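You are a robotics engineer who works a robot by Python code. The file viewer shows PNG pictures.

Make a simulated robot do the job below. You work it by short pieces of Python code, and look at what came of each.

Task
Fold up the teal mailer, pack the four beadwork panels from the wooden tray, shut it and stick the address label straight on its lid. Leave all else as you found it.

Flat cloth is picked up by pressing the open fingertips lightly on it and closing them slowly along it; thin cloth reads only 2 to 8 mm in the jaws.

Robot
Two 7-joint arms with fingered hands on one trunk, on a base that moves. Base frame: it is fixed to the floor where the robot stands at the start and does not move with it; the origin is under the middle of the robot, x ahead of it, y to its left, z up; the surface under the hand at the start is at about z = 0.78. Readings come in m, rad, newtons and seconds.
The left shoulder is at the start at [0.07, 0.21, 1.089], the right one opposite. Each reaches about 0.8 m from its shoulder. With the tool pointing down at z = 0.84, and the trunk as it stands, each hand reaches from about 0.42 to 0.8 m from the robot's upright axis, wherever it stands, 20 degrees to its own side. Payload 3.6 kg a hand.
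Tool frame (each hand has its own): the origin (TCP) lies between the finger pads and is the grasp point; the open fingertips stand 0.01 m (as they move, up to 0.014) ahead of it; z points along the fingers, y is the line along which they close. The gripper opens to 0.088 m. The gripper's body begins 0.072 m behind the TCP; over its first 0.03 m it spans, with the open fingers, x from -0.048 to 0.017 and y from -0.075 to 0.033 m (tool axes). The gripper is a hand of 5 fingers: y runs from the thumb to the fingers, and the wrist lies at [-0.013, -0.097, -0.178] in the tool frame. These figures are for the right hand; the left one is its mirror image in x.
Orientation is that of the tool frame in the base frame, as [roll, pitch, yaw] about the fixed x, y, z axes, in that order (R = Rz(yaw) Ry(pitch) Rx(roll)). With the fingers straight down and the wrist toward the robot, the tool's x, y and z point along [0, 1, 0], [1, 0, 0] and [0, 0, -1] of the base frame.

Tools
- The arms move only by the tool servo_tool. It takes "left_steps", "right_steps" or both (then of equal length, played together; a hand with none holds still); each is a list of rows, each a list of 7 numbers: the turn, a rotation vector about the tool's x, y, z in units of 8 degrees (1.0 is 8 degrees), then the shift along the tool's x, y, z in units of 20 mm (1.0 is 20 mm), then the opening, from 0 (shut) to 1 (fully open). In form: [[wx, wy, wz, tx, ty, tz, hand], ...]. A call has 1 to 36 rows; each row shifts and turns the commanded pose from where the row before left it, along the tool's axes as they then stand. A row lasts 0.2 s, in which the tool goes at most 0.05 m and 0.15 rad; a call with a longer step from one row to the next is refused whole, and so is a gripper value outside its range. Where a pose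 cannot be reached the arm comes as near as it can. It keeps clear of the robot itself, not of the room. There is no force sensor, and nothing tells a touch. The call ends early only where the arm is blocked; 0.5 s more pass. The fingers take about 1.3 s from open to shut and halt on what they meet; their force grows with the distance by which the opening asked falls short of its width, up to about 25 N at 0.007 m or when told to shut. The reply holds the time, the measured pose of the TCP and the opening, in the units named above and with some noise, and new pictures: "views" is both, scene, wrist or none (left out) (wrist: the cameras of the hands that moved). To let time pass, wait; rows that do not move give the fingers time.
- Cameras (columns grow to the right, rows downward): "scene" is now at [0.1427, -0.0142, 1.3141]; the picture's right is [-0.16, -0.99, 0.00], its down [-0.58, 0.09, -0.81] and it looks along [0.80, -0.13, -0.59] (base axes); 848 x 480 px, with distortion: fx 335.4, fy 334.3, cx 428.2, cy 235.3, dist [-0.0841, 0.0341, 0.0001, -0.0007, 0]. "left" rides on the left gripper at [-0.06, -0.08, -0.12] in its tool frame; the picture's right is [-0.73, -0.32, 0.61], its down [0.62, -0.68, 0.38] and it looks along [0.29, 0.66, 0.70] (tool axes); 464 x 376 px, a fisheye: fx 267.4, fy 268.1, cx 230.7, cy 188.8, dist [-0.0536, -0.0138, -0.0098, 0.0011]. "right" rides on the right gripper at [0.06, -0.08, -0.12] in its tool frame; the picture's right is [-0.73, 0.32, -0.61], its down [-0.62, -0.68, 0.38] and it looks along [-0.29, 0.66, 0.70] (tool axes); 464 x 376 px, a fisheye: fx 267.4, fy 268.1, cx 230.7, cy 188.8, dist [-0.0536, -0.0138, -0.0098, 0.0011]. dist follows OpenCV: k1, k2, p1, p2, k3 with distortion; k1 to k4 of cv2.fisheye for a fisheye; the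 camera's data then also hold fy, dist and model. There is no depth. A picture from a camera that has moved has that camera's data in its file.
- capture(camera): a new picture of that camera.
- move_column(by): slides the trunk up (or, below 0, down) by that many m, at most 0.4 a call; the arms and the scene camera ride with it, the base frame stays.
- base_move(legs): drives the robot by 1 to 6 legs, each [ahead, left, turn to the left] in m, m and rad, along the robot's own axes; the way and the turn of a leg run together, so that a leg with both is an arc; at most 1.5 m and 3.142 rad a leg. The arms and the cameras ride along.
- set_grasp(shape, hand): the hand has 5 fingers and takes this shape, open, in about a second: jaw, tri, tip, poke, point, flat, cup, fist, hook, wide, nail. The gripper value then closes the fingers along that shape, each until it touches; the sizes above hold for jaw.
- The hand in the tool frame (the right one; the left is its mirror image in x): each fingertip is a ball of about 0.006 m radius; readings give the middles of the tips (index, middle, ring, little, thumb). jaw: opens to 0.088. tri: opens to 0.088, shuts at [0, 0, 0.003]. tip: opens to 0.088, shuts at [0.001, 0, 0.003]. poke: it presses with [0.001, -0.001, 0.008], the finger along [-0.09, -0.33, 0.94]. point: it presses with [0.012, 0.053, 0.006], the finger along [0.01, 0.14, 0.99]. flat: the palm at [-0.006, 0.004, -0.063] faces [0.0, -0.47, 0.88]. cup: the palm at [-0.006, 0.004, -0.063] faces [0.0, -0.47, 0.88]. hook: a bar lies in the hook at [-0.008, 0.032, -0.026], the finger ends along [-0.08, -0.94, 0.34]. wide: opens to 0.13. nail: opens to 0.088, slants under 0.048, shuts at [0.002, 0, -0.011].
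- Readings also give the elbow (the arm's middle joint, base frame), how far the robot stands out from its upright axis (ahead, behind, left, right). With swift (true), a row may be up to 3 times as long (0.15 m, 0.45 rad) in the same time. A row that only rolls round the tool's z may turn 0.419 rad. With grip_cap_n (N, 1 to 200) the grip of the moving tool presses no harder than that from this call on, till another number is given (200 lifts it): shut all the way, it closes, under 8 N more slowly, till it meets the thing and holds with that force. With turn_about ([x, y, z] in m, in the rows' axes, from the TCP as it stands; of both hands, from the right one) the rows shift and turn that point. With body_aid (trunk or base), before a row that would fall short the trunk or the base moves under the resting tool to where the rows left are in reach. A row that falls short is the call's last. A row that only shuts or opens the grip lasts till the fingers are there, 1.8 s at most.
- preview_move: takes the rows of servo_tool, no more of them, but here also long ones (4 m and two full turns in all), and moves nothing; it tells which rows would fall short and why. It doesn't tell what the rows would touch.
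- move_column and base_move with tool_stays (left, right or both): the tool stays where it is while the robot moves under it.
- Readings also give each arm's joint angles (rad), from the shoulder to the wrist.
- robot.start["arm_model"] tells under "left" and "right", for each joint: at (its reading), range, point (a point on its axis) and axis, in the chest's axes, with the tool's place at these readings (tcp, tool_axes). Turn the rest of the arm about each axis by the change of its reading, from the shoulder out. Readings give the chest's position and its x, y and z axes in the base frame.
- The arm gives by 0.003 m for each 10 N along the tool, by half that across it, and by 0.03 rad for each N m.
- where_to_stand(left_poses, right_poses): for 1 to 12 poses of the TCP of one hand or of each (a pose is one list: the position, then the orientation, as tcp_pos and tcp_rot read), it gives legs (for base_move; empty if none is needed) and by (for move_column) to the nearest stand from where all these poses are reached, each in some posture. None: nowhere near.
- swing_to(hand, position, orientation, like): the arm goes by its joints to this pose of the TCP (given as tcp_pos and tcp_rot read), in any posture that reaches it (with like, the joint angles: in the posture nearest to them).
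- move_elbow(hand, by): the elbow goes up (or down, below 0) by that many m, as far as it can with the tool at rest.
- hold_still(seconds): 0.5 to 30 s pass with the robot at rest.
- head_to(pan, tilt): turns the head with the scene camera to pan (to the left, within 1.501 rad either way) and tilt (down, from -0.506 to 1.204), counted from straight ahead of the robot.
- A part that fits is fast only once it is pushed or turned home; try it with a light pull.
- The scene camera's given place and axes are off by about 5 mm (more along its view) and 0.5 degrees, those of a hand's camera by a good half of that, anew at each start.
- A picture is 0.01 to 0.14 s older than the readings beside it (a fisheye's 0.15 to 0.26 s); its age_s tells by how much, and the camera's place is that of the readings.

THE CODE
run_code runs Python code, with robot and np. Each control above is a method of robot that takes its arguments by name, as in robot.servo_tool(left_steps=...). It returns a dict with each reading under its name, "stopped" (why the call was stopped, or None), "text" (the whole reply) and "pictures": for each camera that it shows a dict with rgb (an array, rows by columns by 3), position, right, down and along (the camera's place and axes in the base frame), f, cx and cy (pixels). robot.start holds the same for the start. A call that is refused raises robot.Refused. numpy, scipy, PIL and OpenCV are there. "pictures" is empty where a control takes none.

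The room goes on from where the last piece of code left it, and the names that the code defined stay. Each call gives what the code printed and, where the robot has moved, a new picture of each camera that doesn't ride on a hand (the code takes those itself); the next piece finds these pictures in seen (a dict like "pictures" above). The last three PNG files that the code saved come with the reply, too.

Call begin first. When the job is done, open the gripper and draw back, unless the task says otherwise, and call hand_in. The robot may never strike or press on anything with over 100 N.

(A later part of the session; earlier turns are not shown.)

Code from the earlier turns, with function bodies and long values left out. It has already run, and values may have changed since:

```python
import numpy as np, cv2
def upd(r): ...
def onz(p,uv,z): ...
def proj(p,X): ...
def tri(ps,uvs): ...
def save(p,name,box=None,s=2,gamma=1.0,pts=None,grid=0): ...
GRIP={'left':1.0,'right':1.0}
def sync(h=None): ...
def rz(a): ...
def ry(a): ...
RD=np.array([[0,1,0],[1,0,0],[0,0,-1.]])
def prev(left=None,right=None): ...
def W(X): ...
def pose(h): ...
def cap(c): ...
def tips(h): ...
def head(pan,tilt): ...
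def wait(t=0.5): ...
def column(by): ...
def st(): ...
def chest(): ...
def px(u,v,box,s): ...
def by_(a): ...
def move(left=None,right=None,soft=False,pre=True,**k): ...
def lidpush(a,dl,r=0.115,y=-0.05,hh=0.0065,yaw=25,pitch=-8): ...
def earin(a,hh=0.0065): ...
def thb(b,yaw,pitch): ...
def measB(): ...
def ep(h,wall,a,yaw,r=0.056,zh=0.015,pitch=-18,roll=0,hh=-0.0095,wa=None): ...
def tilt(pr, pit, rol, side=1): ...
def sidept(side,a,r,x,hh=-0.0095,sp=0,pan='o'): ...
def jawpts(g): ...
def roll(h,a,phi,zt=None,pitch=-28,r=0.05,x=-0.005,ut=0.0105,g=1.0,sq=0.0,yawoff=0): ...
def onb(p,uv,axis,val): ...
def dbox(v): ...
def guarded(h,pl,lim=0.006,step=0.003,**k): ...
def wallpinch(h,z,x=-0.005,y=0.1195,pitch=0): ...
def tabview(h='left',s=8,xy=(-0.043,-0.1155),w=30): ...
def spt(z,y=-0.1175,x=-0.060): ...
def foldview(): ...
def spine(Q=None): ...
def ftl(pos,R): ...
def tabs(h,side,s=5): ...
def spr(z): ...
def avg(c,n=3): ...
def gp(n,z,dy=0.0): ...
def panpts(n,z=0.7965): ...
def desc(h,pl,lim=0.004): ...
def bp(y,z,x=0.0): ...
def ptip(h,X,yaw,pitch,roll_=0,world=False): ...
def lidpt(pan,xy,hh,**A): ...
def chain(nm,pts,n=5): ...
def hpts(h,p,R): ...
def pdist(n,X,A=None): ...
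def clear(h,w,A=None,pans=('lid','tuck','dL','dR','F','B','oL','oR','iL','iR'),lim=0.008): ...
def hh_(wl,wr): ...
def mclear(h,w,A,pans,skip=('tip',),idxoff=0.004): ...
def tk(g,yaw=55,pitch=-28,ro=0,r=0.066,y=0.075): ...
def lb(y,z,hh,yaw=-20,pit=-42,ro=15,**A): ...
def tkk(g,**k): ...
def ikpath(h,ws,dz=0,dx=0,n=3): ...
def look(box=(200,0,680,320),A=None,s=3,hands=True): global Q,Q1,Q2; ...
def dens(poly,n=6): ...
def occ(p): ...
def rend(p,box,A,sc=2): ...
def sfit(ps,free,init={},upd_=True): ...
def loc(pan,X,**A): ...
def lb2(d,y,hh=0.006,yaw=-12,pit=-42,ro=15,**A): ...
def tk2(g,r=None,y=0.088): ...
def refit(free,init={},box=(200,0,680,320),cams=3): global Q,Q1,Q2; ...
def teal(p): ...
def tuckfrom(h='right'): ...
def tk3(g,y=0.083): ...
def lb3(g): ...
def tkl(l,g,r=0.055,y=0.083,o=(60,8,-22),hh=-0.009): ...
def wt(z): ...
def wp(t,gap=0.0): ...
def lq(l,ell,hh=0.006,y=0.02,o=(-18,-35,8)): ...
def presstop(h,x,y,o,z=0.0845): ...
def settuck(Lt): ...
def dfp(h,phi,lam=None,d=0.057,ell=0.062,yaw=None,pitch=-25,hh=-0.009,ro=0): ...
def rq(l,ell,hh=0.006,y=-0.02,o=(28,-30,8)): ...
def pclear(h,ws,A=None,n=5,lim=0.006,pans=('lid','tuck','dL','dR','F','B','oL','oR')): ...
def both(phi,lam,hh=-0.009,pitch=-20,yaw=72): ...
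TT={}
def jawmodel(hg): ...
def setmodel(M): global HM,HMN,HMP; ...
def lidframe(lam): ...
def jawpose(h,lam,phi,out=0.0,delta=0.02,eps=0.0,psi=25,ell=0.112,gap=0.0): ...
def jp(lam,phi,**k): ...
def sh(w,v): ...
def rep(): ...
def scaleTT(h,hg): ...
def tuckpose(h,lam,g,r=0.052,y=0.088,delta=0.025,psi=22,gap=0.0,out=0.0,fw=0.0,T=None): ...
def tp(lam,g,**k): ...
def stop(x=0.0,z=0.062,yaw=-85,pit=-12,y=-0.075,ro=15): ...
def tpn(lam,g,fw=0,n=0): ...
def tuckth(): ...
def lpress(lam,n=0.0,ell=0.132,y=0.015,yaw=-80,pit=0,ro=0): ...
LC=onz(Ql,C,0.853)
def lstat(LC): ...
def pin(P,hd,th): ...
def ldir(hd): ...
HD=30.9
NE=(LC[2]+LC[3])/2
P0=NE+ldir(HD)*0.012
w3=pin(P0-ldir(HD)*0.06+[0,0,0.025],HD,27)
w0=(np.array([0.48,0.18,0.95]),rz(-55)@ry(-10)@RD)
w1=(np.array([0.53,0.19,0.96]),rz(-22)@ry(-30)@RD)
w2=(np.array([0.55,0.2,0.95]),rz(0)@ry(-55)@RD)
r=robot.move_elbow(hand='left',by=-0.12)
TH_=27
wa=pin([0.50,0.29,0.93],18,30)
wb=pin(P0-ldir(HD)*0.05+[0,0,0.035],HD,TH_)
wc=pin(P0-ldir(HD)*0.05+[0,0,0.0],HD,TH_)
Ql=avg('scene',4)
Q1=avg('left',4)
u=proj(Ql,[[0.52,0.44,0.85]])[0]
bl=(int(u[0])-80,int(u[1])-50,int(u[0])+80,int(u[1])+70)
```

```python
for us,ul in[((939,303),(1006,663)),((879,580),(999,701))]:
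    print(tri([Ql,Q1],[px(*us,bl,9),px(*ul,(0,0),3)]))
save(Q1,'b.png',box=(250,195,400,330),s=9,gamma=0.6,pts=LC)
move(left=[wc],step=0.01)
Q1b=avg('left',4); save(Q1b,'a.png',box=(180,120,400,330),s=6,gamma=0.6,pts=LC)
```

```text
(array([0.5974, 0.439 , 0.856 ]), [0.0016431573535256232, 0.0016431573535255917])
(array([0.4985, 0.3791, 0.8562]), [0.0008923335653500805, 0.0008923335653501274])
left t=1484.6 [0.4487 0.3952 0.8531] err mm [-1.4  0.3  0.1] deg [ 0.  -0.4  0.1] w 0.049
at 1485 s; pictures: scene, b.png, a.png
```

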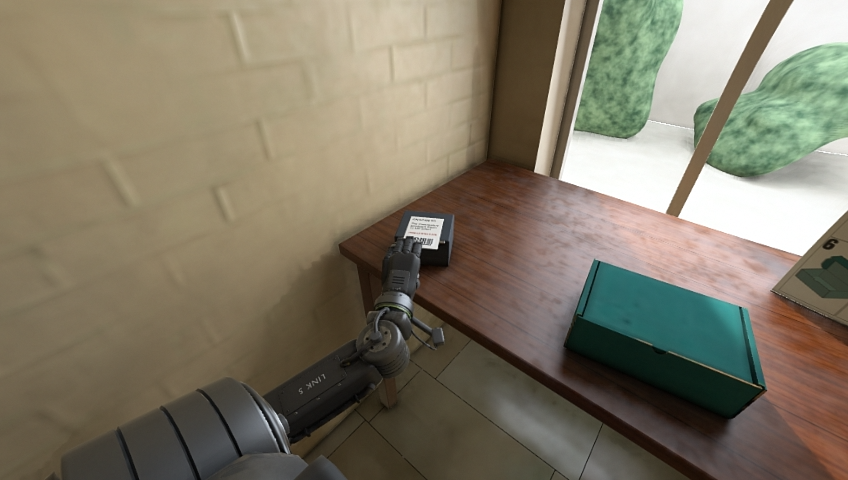

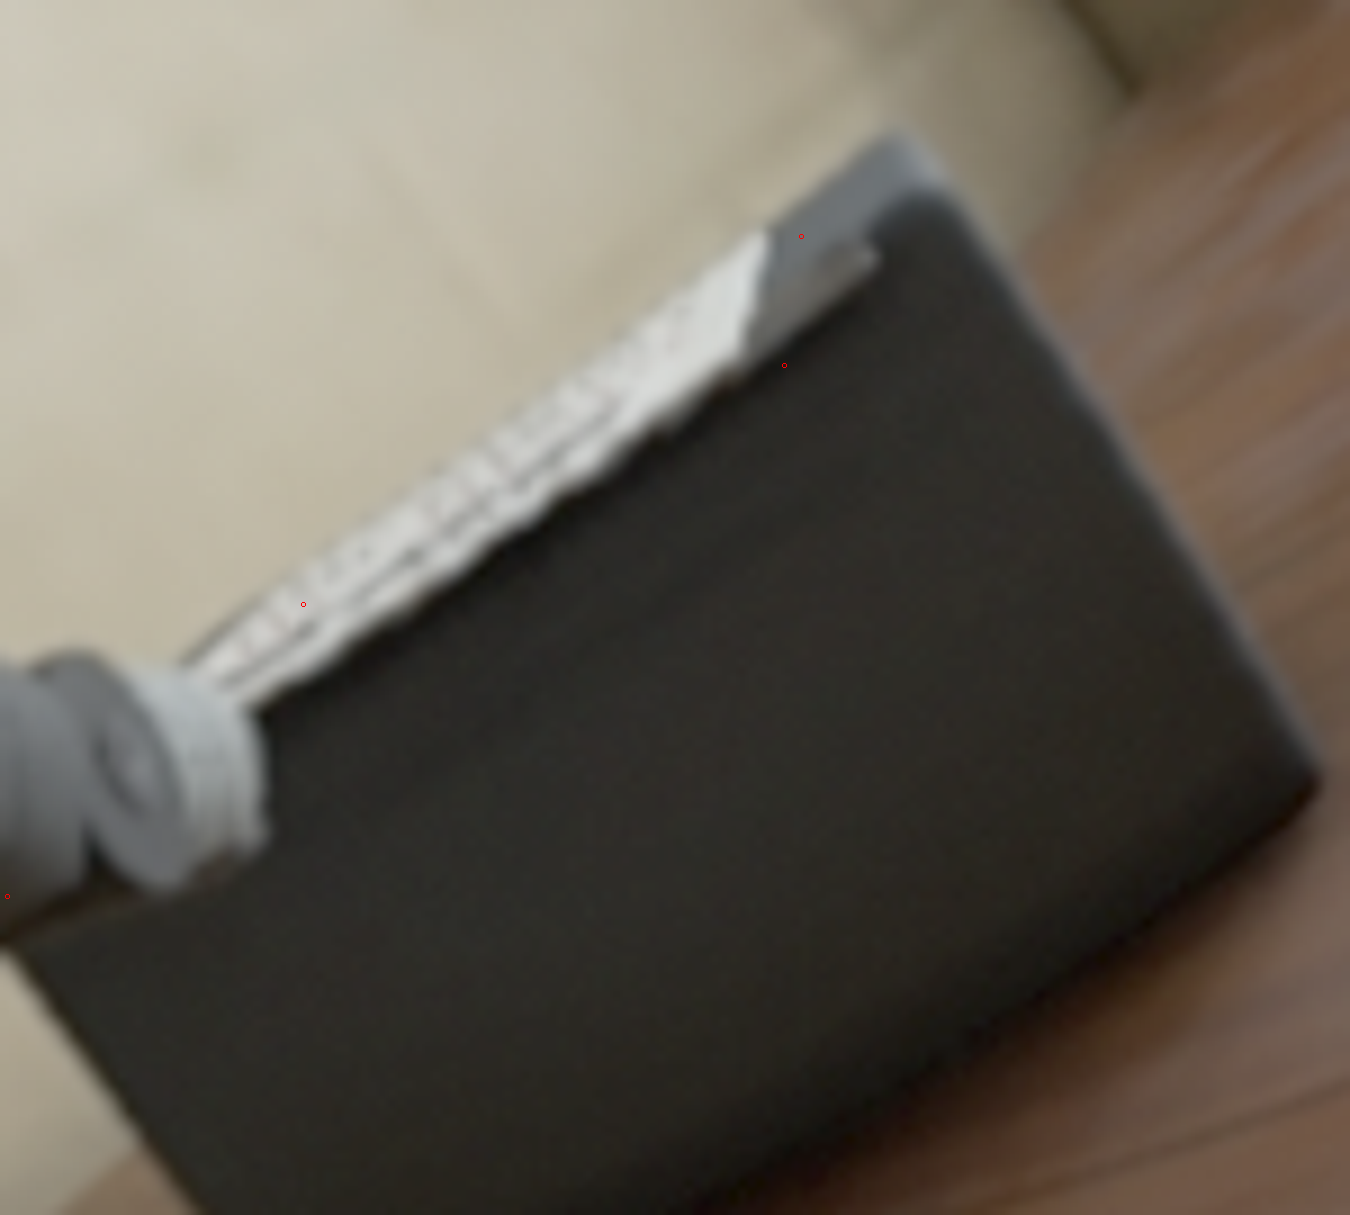

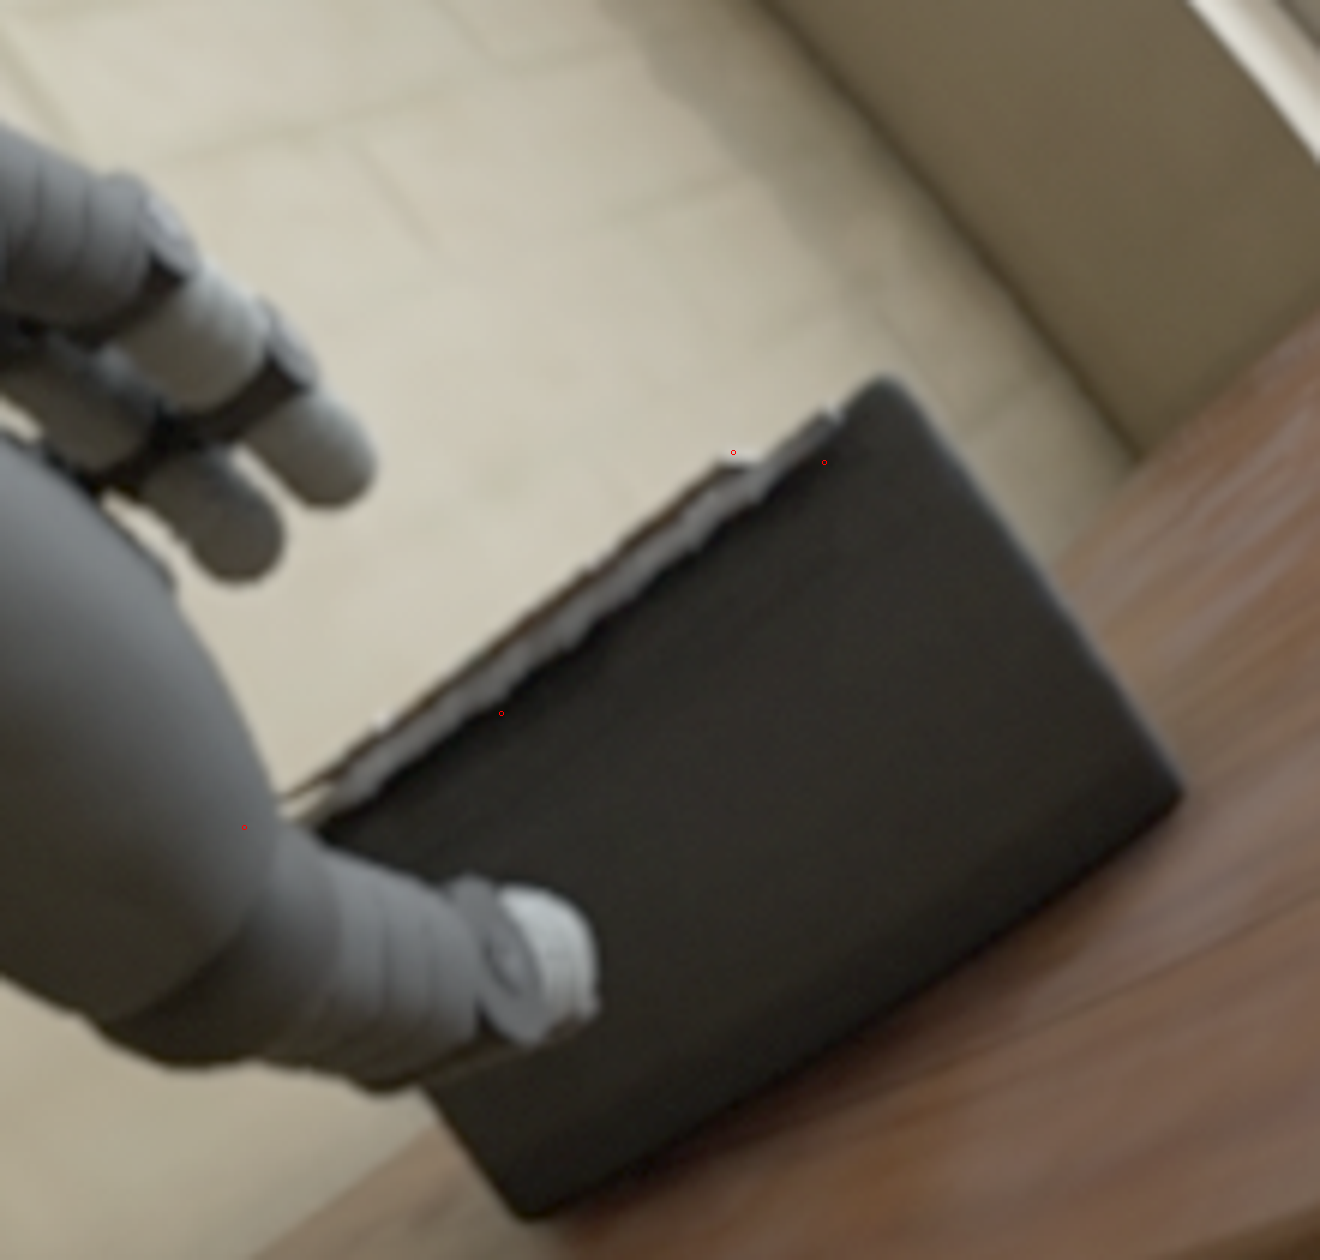

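```python
import inspect
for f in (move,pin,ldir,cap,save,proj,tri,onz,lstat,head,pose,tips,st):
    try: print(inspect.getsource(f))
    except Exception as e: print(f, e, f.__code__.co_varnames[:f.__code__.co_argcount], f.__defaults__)
print(LC, P0, HD, TH_)
st()
```

```text
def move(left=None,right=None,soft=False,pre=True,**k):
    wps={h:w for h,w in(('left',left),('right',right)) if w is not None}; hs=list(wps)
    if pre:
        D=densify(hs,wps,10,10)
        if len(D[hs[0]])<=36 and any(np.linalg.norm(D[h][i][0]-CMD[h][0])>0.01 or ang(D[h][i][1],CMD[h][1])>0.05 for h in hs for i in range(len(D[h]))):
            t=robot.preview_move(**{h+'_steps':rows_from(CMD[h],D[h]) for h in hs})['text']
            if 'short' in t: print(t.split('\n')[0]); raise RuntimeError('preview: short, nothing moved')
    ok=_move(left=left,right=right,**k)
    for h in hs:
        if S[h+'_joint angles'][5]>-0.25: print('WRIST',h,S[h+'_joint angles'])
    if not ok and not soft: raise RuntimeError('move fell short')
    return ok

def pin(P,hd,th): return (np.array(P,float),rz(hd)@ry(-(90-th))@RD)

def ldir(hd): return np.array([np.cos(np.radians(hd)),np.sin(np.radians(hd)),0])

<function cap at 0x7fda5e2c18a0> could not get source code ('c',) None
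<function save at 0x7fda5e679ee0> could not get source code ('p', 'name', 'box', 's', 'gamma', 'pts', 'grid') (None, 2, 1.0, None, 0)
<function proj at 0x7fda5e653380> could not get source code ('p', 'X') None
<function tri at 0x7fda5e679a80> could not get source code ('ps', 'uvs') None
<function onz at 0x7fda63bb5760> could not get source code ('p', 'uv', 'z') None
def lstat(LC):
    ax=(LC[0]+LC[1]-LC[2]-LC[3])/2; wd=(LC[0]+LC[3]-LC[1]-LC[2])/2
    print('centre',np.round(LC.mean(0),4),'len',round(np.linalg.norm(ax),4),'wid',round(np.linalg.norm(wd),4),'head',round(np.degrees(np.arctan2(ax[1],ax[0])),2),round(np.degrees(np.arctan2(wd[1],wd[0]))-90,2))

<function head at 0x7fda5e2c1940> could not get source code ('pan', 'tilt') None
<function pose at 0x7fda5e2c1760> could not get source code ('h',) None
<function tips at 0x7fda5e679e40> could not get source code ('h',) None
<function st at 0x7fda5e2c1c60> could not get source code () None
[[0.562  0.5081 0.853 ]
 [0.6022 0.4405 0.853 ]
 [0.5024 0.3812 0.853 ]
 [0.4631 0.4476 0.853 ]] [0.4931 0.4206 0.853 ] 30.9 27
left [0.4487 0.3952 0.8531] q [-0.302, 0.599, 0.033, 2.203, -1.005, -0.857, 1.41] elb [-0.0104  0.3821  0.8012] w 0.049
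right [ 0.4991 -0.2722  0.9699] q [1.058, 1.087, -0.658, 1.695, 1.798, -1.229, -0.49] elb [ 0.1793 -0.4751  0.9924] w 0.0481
at 1485 s; pictures: none, as the robot has not moved
```

```python
ps=cap('scene'); pl=cap('left')
LC=np.array([[0.562,0.5081,0.853],[0.6022,0.4405,0.853],[0.5024,0.3812,0.853],[0.4631,0.4476,0.853]])
save(ps,'a.png',s=2); save(pl,'b.png',s=3)
print(tips('left')); print(TT['left'])
```

```text
[[0.4654 0.3994 0.8792]
 [0.4581 0.4115 0.8793]
 [0.448  0.4218 0.8813]
 [0.4346 0.4291 0.8862]
 [0.4386 0.3894 0.8244]]
[[-0.0052  0.0306  0.0033]
 [ 0.0088  0.0306  0.0029]
 [ 0.023   0.0294  0.0013]
 [ 0.0353  0.0322 -0.0099]
 [ 0.0001 -0.0302  0.0028]]
at 1485 s; pictures: a.png, b.png
```

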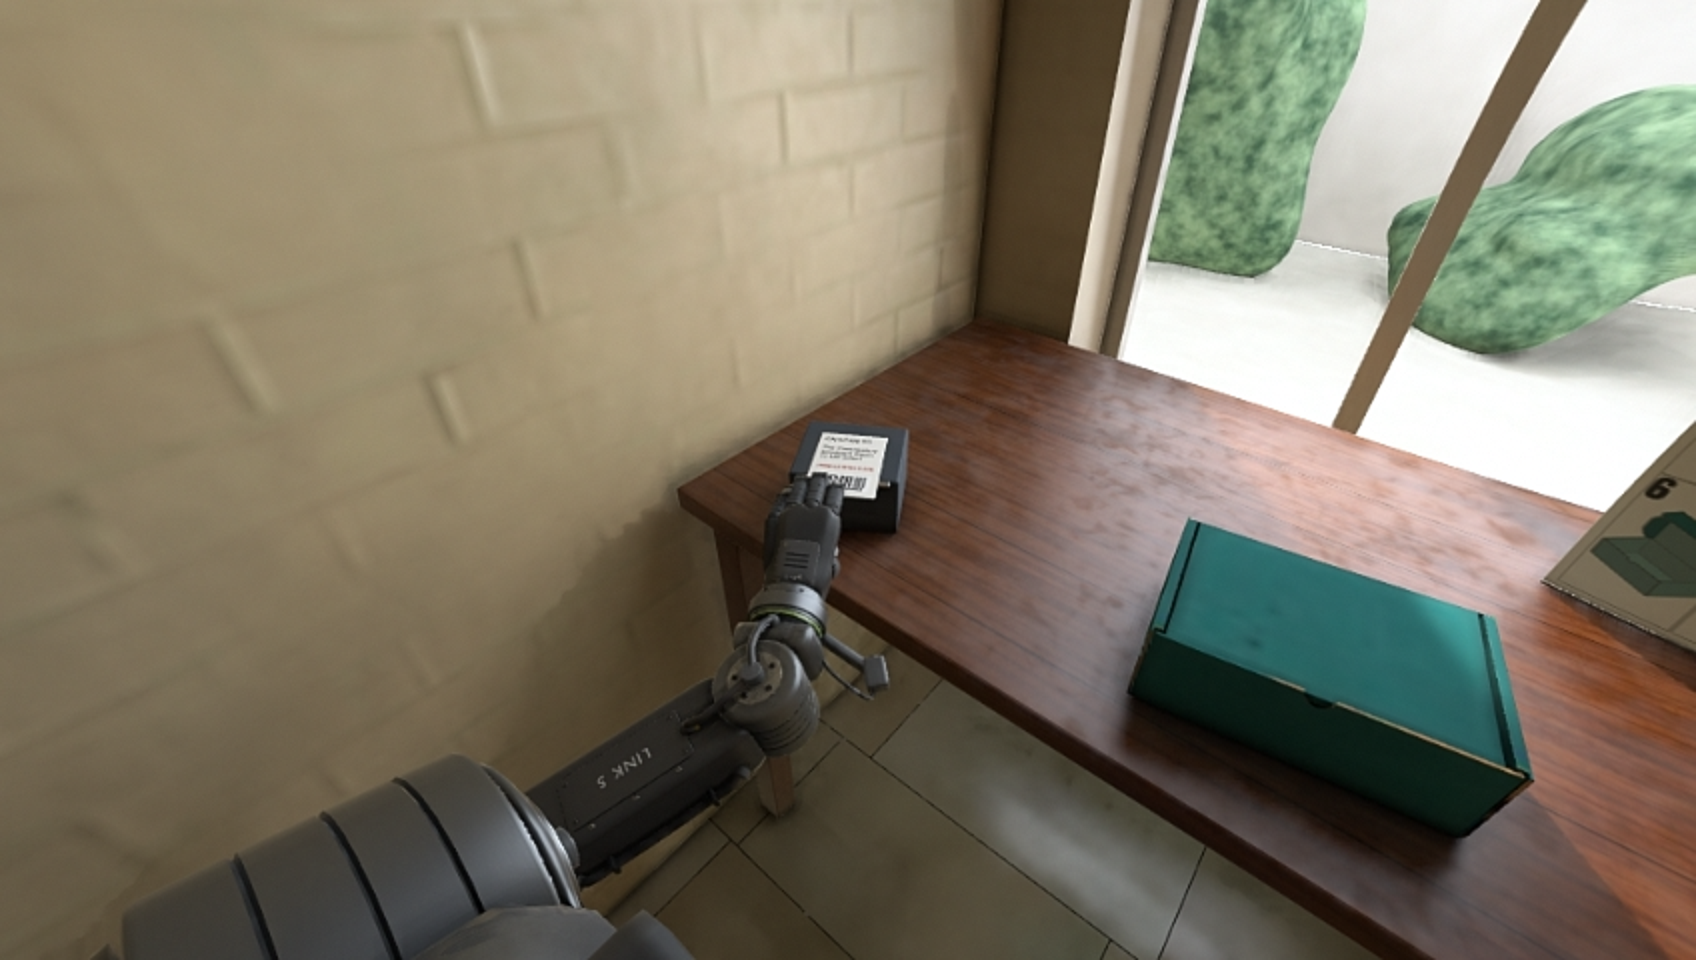

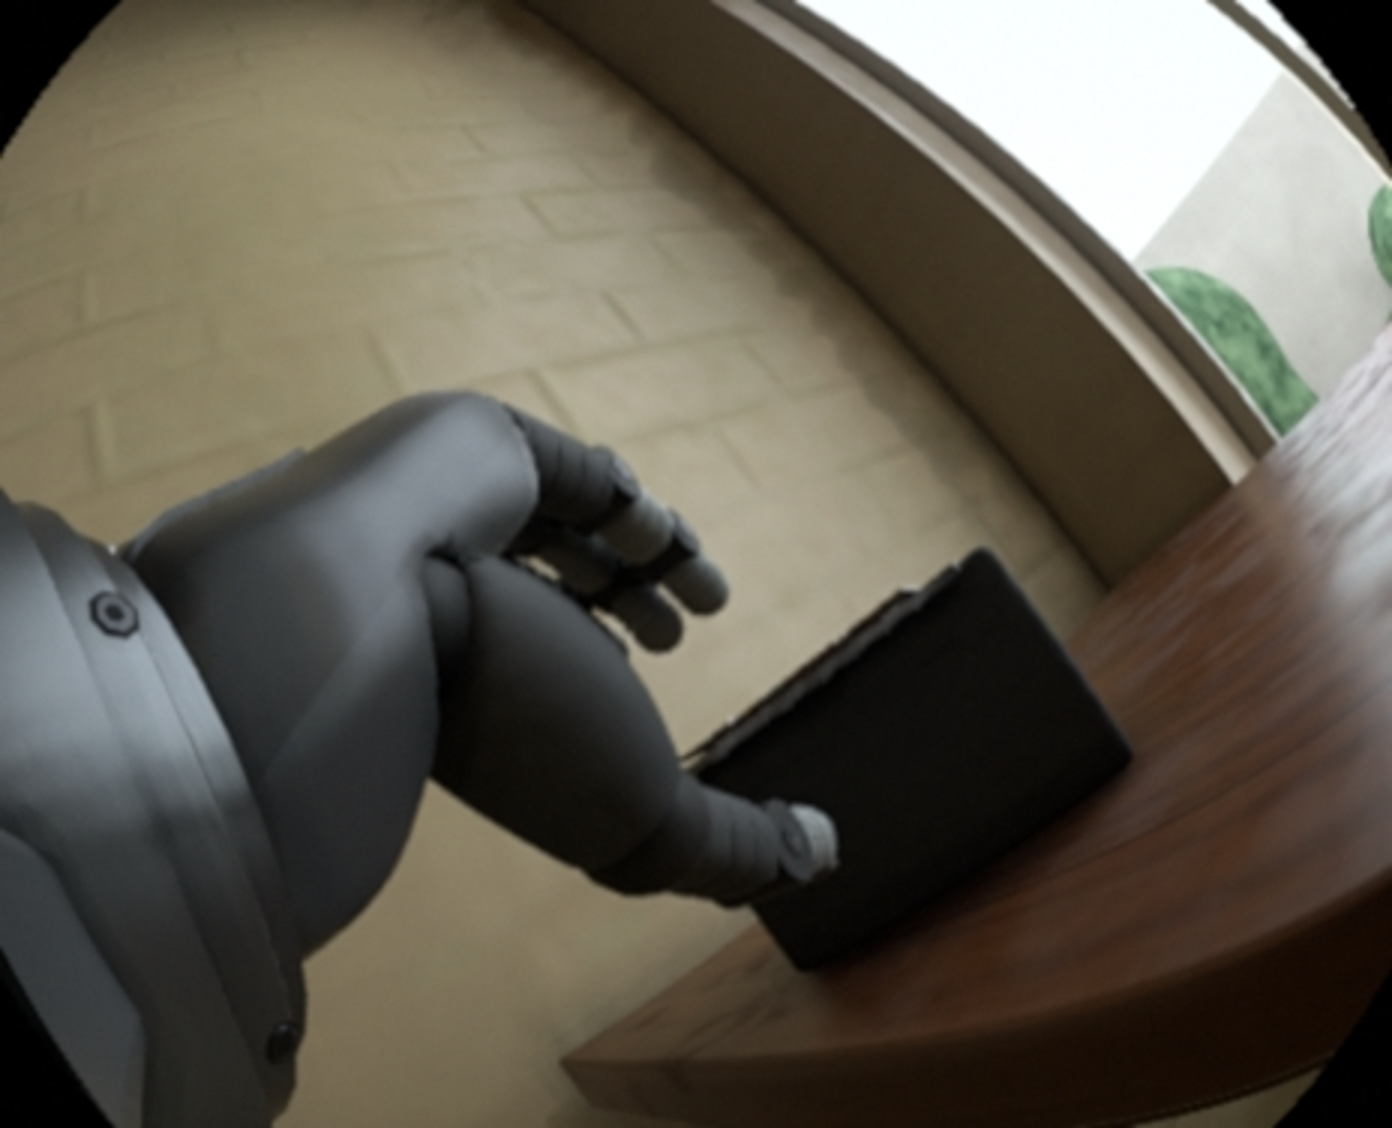

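```python
p=avg('scene',4)
save(p,'a.png',box=(380,195,470,275),s=12)
P1=np.array([0.489,0.4187,0.8555])
for th in (27,18,10,5):
    print(th)
    try: print(ikpath('left',[pin(P1-0.047*ldir(HD),HD,th),pin(P1,HD,th)]))
    except Exception as e: print(e)
```

```text
27
left [-0.29  0.61  0.03  2.21 -0.98 -0.87  1.39] 0.0 max j6 -0.86
left [-0.15  0.64  0.01  2.05 -0.93 -0.81  1.4 ] 0.0 max j6 -0.81
None
18
left [-0.3   0.56  0.01  2.12 -1.32 -0.82  1.65] 0.0 max j6 -0.82
left [-0.16  0.59 -0.    1.97 -1.28 -0.76  1.67] 0.0 max j6 -0.76
None
10
left [-0.28  0.6  -0.06  2.02 -1.58 -0.9   1.89] 0.0 max j6 -0.83
left [-0.14  0.62 -0.07  1.87 -1.56 -0.85  1.94] 0.0 max j6 -0.85
None
5
left [-0.26  0.62 -0.11  1.95 -1.7  -0.98  2.01] 0.0 max j6 -0.83
left [-0.11  0.64 -0.12  1.8  -1.69 -0.93  2.07] 0.0 max j6 -0.93
None
at 1485 s; pictures: a.png
```

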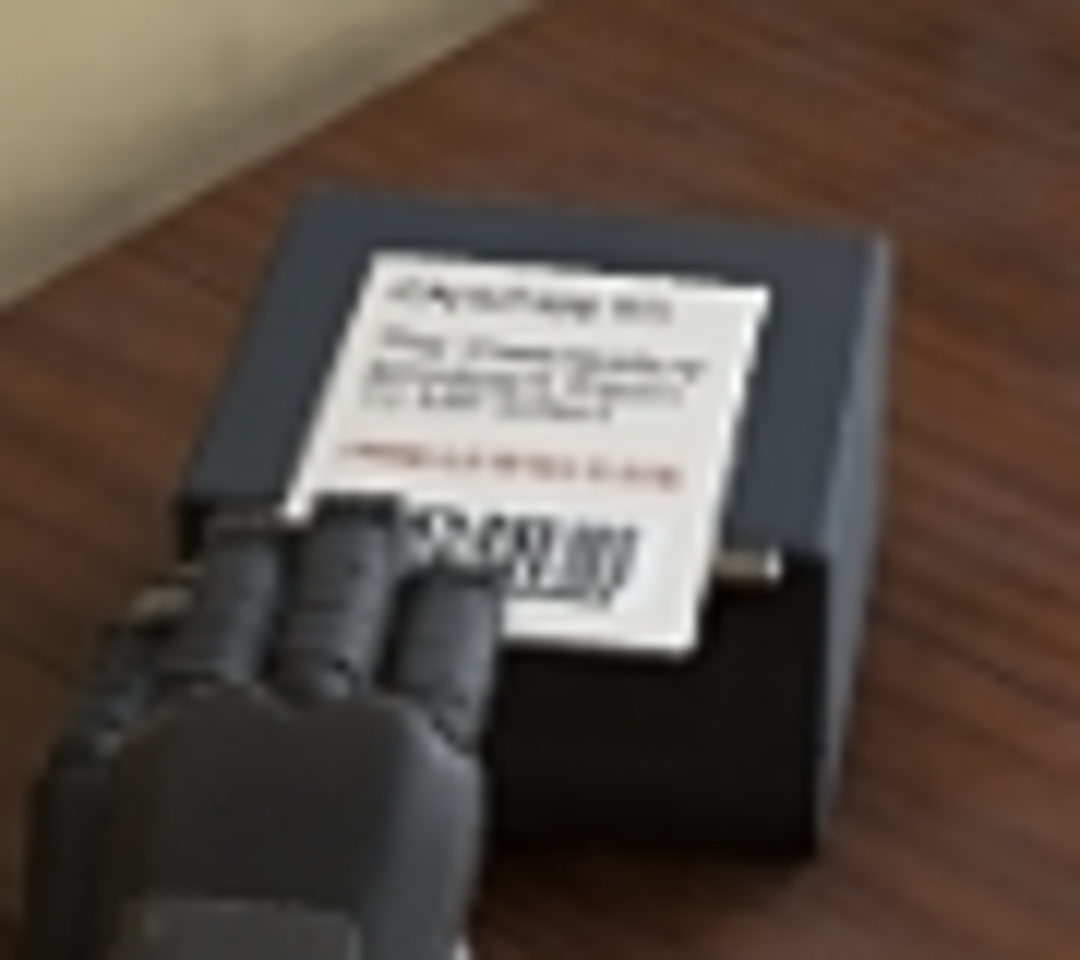

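```python
TH_=15
w0=pin(P1-0.047*ldir(HD),HD,TH_); w1=pin(P1,HD,TH_)
move(left=[(w0[0],w0[1],0.45)])
move(left=[(w1[0],w1[1],0.45)],step=0.008)
wait(0.5)
st(); print(tips('left'))
ps=avg('scene',3); pl=avg('left',3)
save(ps,'a.png',box=(360,180,480,300),s=8,pts=[P1]); save(pl,'b.png',box=(130,100,400,340),s=4,gamma=0.6,pts=[P1])
```

```text
left t=1485.5 [0.4486 0.3959 0.8554] err mm [-0.   1.4 -0.1] deg [ 0.2 -0.5  0.1] w 0.0384
left t=1487.3 [0.488  0.4189 0.8549] err mm [-1.   0.2 -0.6] deg [ 0.2 -0.4  0.2] w 0.0397
left [0.4883 0.4195 0.8553] q [-0.166, 0.56, 0.007, 1.937, -1.429, -0.75, 1.784] elb [0.0227 0.3679 0.7905] w 0.0397
right [ 0.4991 -0.2722  0.9699] q [1.058, 1.089, -0.658, 1.695, 1.798, -1.229, -0.49] elb [ 0.1793 -0.4751  0.9924] w 0.0481
[[0.4983 0.4203 0.879 ]
 [0.4919 0.4318 0.8802]
 [0.4822 0.4422 0.88  ]
 [0.4674 0.4487 0.885 ]
 [0.4843 0.4165 0.8299]]
at 1488 s; pictures: scene, a.png, b.png
```

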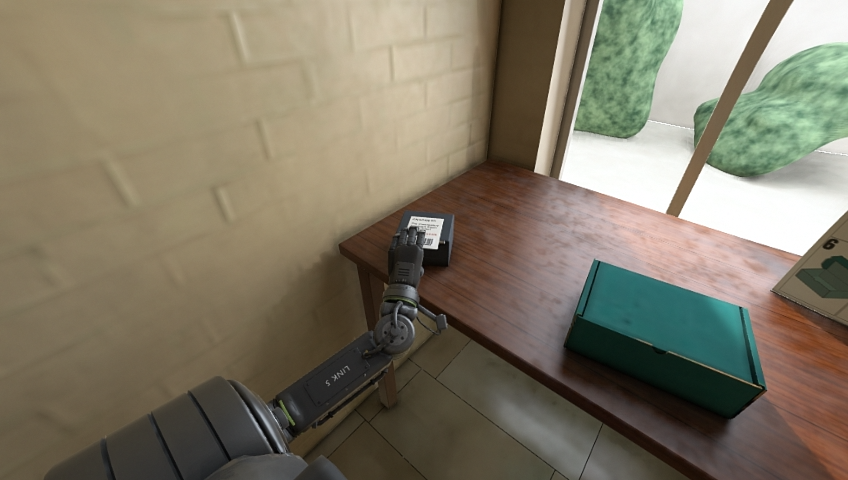

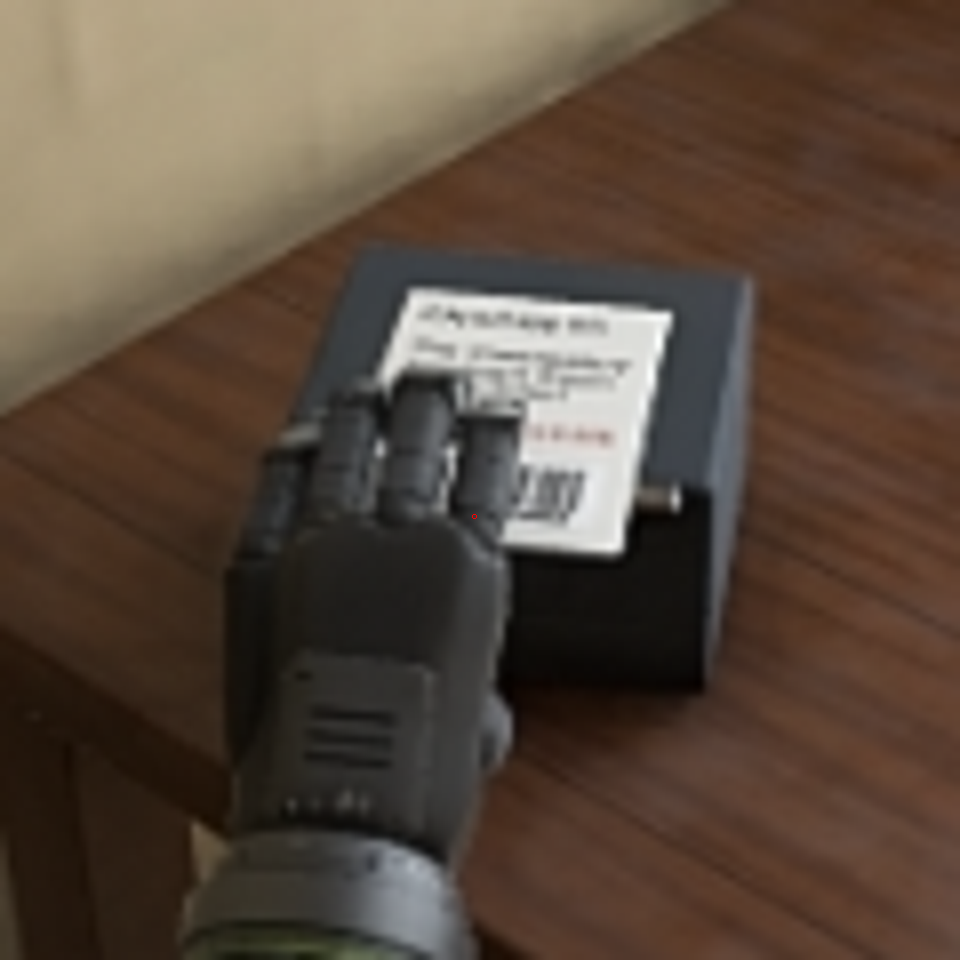

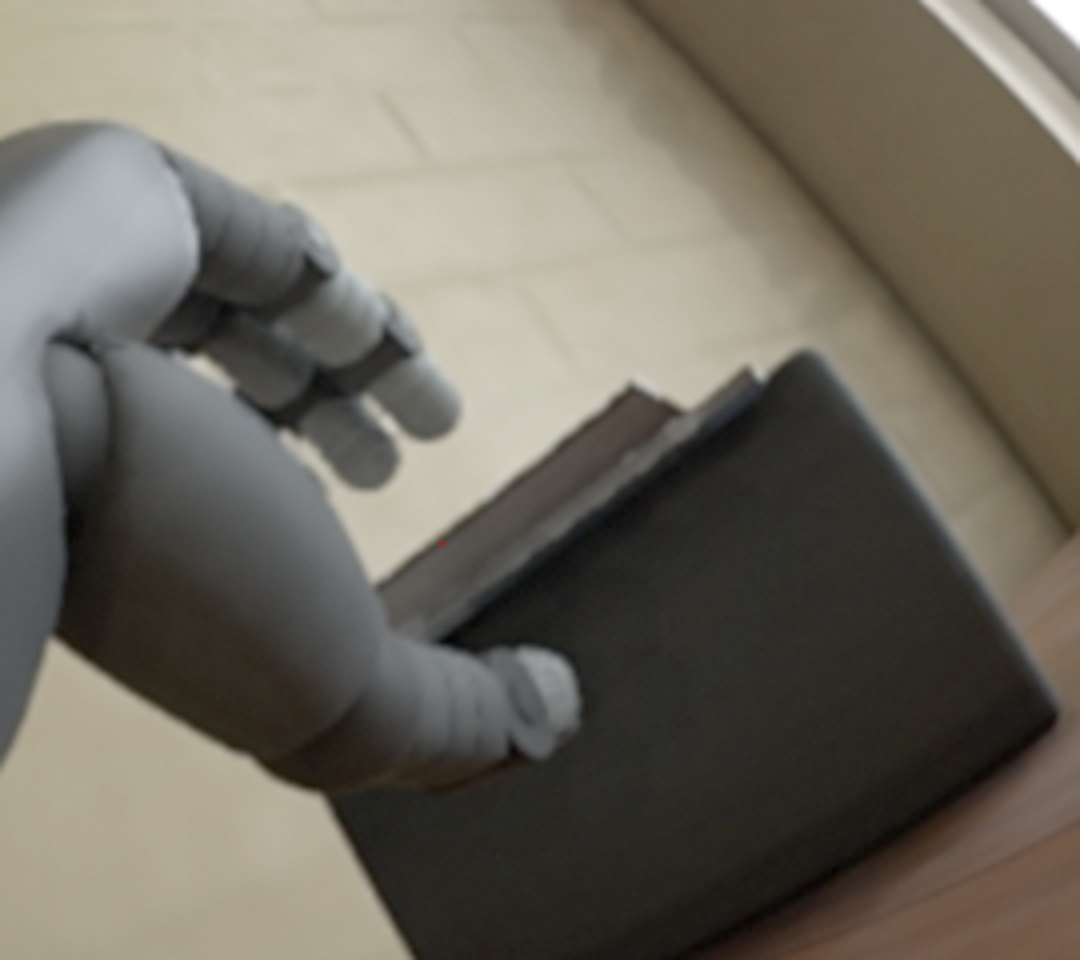

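```python
bs=(360,180,480,300); bl=(130,100,400,340)
print(tri([ps,pl],[px(625,555,bs,8),px(632,386,bl,4)]))
print(tri([ps,pl],[px(681,497,bs,8),px(755,378,bl,4)]))
print(tri([ps,pl],[px(705,690,bs,8),px(1058,715,bl,4)]))
print(tri([ps,pl],[px(715,492,bs,8),px(810,350,bl,4)]))
for z in (0.85,0.852,0.854,0.856):
    print(z,onz(ps,[px(625,555,bs,8)],z),onz(pl,[px(632,386,bl,4),px(380,583,bl,4),px(688,412,bl,4)],z).round(4).tolist())
T=tips('left')
save(pl,'b.png',box=bl,s=4,gamma=0.6,pts=list(T))
```

```text
(array([0.502 , 0.3816, 0.8536]), [0.001661736610138533, 0.0016617366101386258])
(array([0.5323, 0.3865, 0.8523]), [0.0014435280635101612, 0.001443528063510287])
(array([0.5405, 0.3814, 0.7822]), [0.000939145367825601, 0.0009391453678256352])
(array([0.5409, 0.3813, 0.8514]), [0.0010760065800432623, 0.001076006580043371])
0.85 [[0.5067 0.3831 0.85  ]] [[0.4932, 0.3764, 0.85], [0.472, 0.4113, 0.85], [0.5129, 0.3874, 0.85]]
0.852 [[0.5047 0.3816 0.852 ]] [[0.4976, 0.38, 0.852], [0.4753, 0.4166, 0.852], [0.5182, 0.3916, 0.852]]
0.854 [[0.5027 0.38   0.854 ]] [[0.5019, 0.3836, 0.854], [0.4786, 0.4219, 0.854], [0.5234, 0.3957, 0.854]]
0.856 [[0.5007 0.3785 0.856 ]] [[0.5062, 0.3873, 0.856], [0.4819, 0.4272, 0.856], [0.5287, 0.3999, 0.856]]
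at 1488 s; pictures: b.png
```

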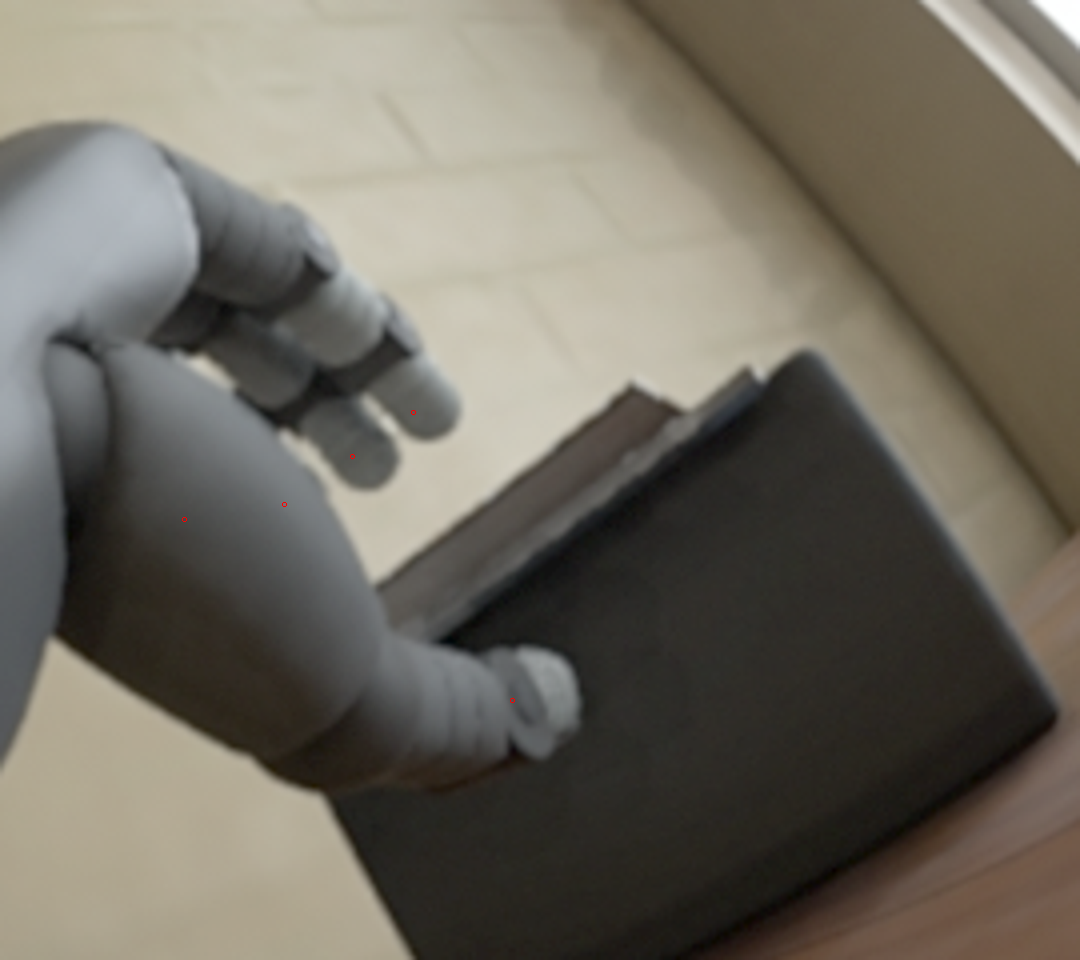

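```python
P2=P1+0.0027*ldir(HD); P2[2]=0.8542
w1=pin(P2,HD,TH_)
move(left=[(w1[0],w1[1],0.2)],step=0.008)
wait(0.5)
pl0=avg('left',2)
GRIP['left']=0.0
move(left=[(w1[0],w1[1],0.0)],grip_cap_n=200)
wait(0.8)
st(); print(tips('left'))
ps=avg('scene',3); pl=avg('left',3)
save(ps,'a.png',box=bs,s=8); save(pl,'b.png',box=bl,s=4,gamma=0.6); save(pl0,'c.png',box=bl,s=3,gamma=0.6)
```

```text
left t=1488.5 [0.491  0.4202 0.8542] err mm [-0.3  0.1  0. ] deg [ 0.2 -0.5  0.3] w 0.0285
left t=1490.3 [0.4906 0.4215 0.8559] err mm [-0.7  1.4  1.7] deg [ 0.2 -0.5  0.1] w 0.0
left [0.4902 0.4182 0.8555] q [-0.157, 0.562, 0.003, 1.925, -1.438, -0.749, 1.789] elb [0.0267 0.3667 0.7881] w 0.0
right [ 0.4988 -0.2724  0.9699] q [1.058, 1.087, -0.658, 1.695, 1.798, -1.229, -0.492] elb [ 0.1793 -0.4751  0.9924] w 0.0481
[[0.4975 0.4166 0.857 ]
 [0.489  0.4275 0.8585]
 [0.4798 0.4385 0.8575]
 [0.4628 0.4427 0.8585]
 [0.4906 0.4192 0.8511]]
at 1491 s; pictures: scene, a.png, b.png, c.png
```

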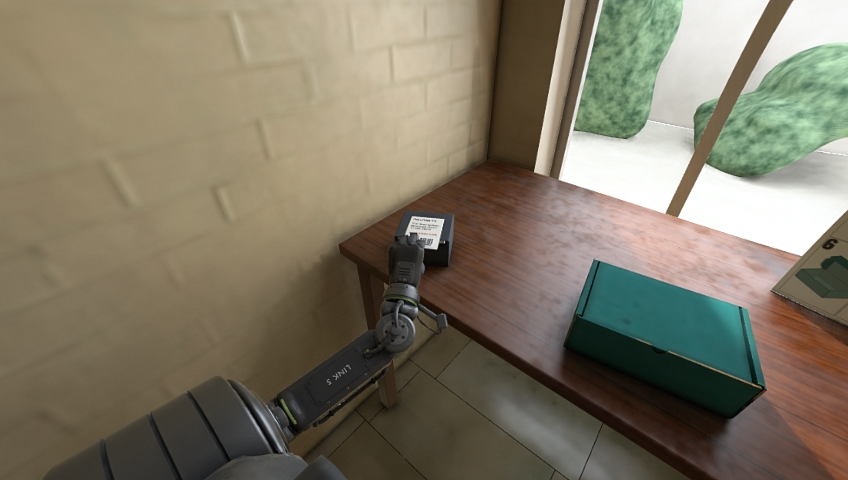

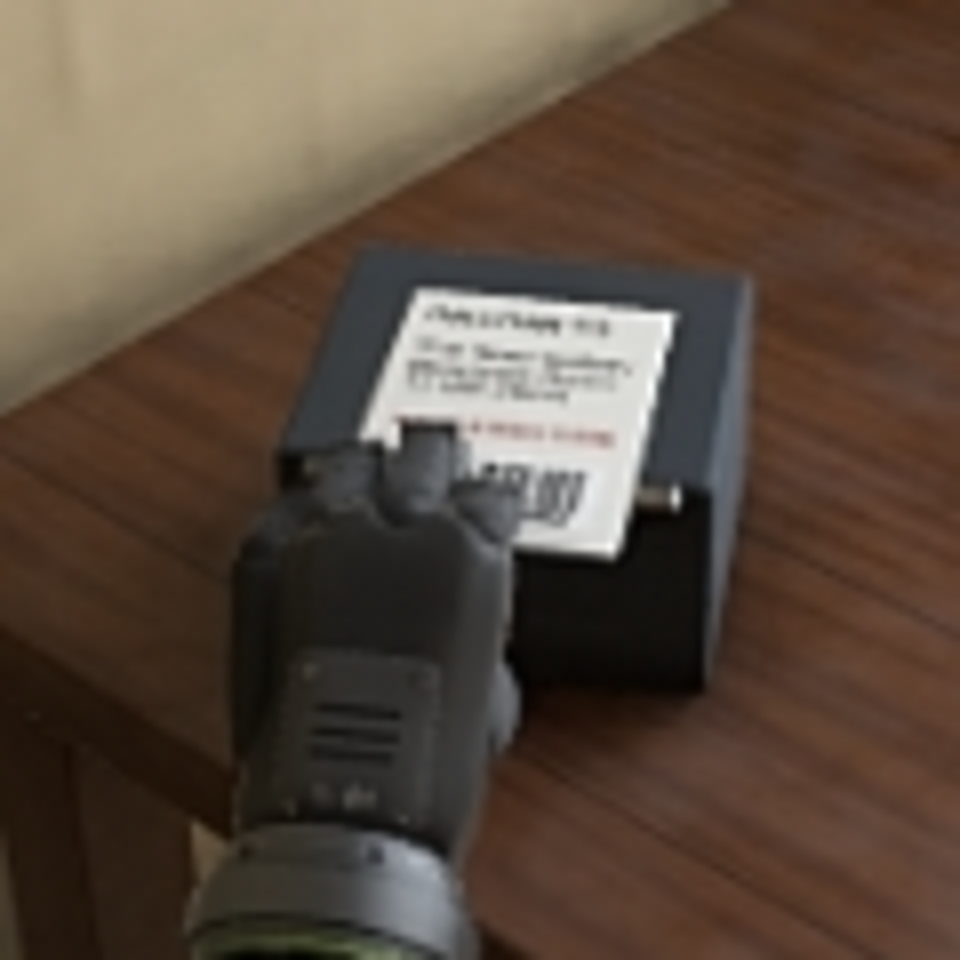

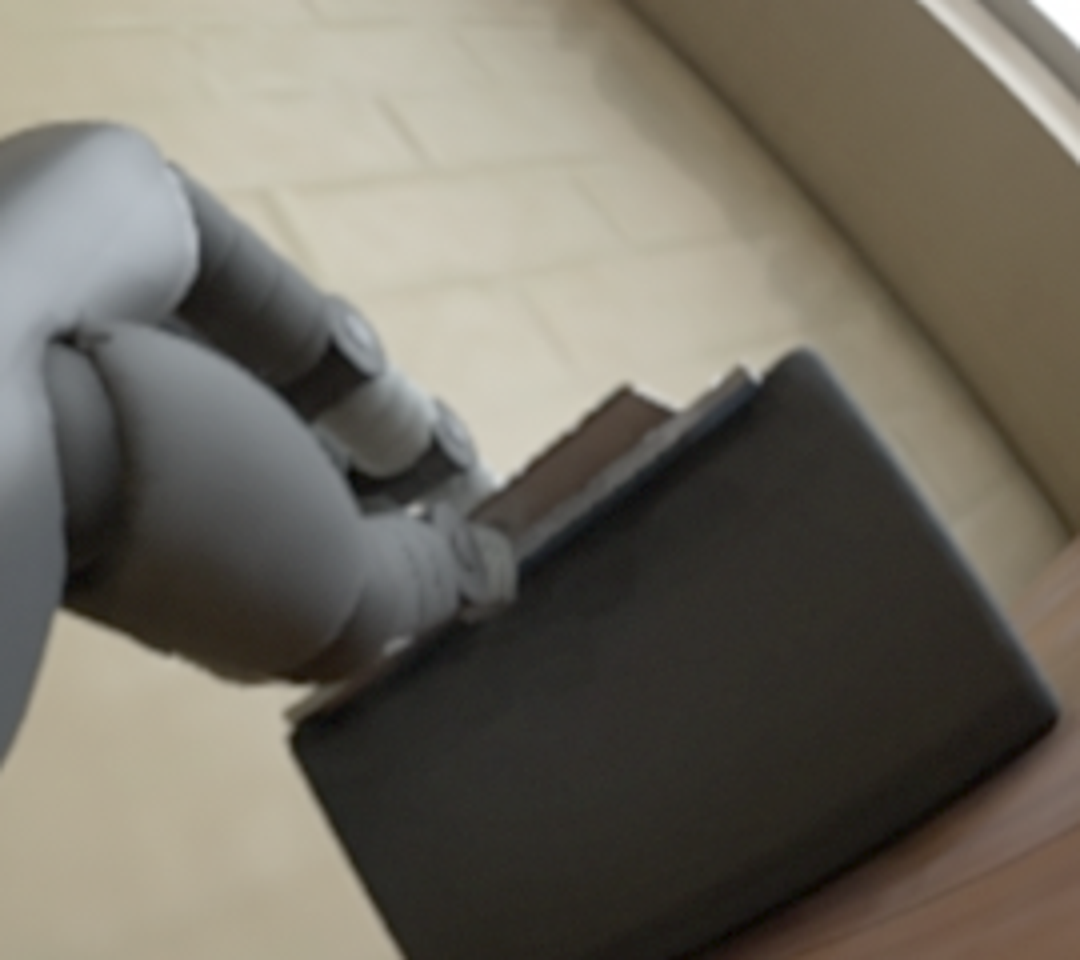

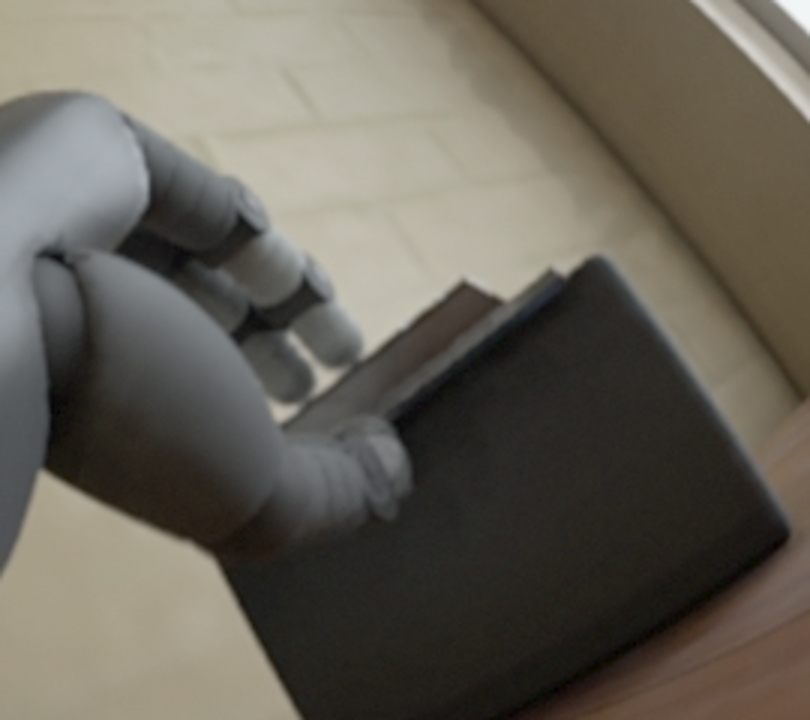

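```python
P3=P2+np.array([0,0,0.012])-0.001*ldir(HD)
w=pin(P3,HD,TH_)
move(left=[(w[0],w[1],0.0)],step=0.003)
wait(0.5)
st(); 
pp_,R_=pose('left'); print(((tips('left')-pp_)@R_).round(4))
ps=avg('scene',3); pl=avg('left',3)
save(ps,'a.png',box=bs,s=8); save(pl,'b.png',box=bl,s=4,gamma=0.6)
```

```text
left t=1492.5 [0.4898 0.4191 0.8666] err mm [-0.7 -0.5  0.4] deg [ 0.2 -0.5  0.2] w 0.0
left [0.4898 0.4191 0.8667] q [-0.159, 0.565, 0.021, 1.96, -1.388, -0.74, 1.74] elb [0.023  0.3747 0.7879] w 0.0
right [ 0.499  -0.2722  0.9699] q [1.058, 1.089, -0.658, 1.695, 1.798, -1.229, -0.49] elb [ 0.1793 -0.4751  0.9924] w 0.0481
[[-0.0046  0.0049  0.0039]
 [ 0.009   0.0028  0.0033]
 [ 0.0232  0.0011 -0.0007]
 [ 0.0349  0.     -0.0111]
 [-0.0015 -0.0046  0.0015]]
at 1493 s; pictures: scene, a.png, b.png
```

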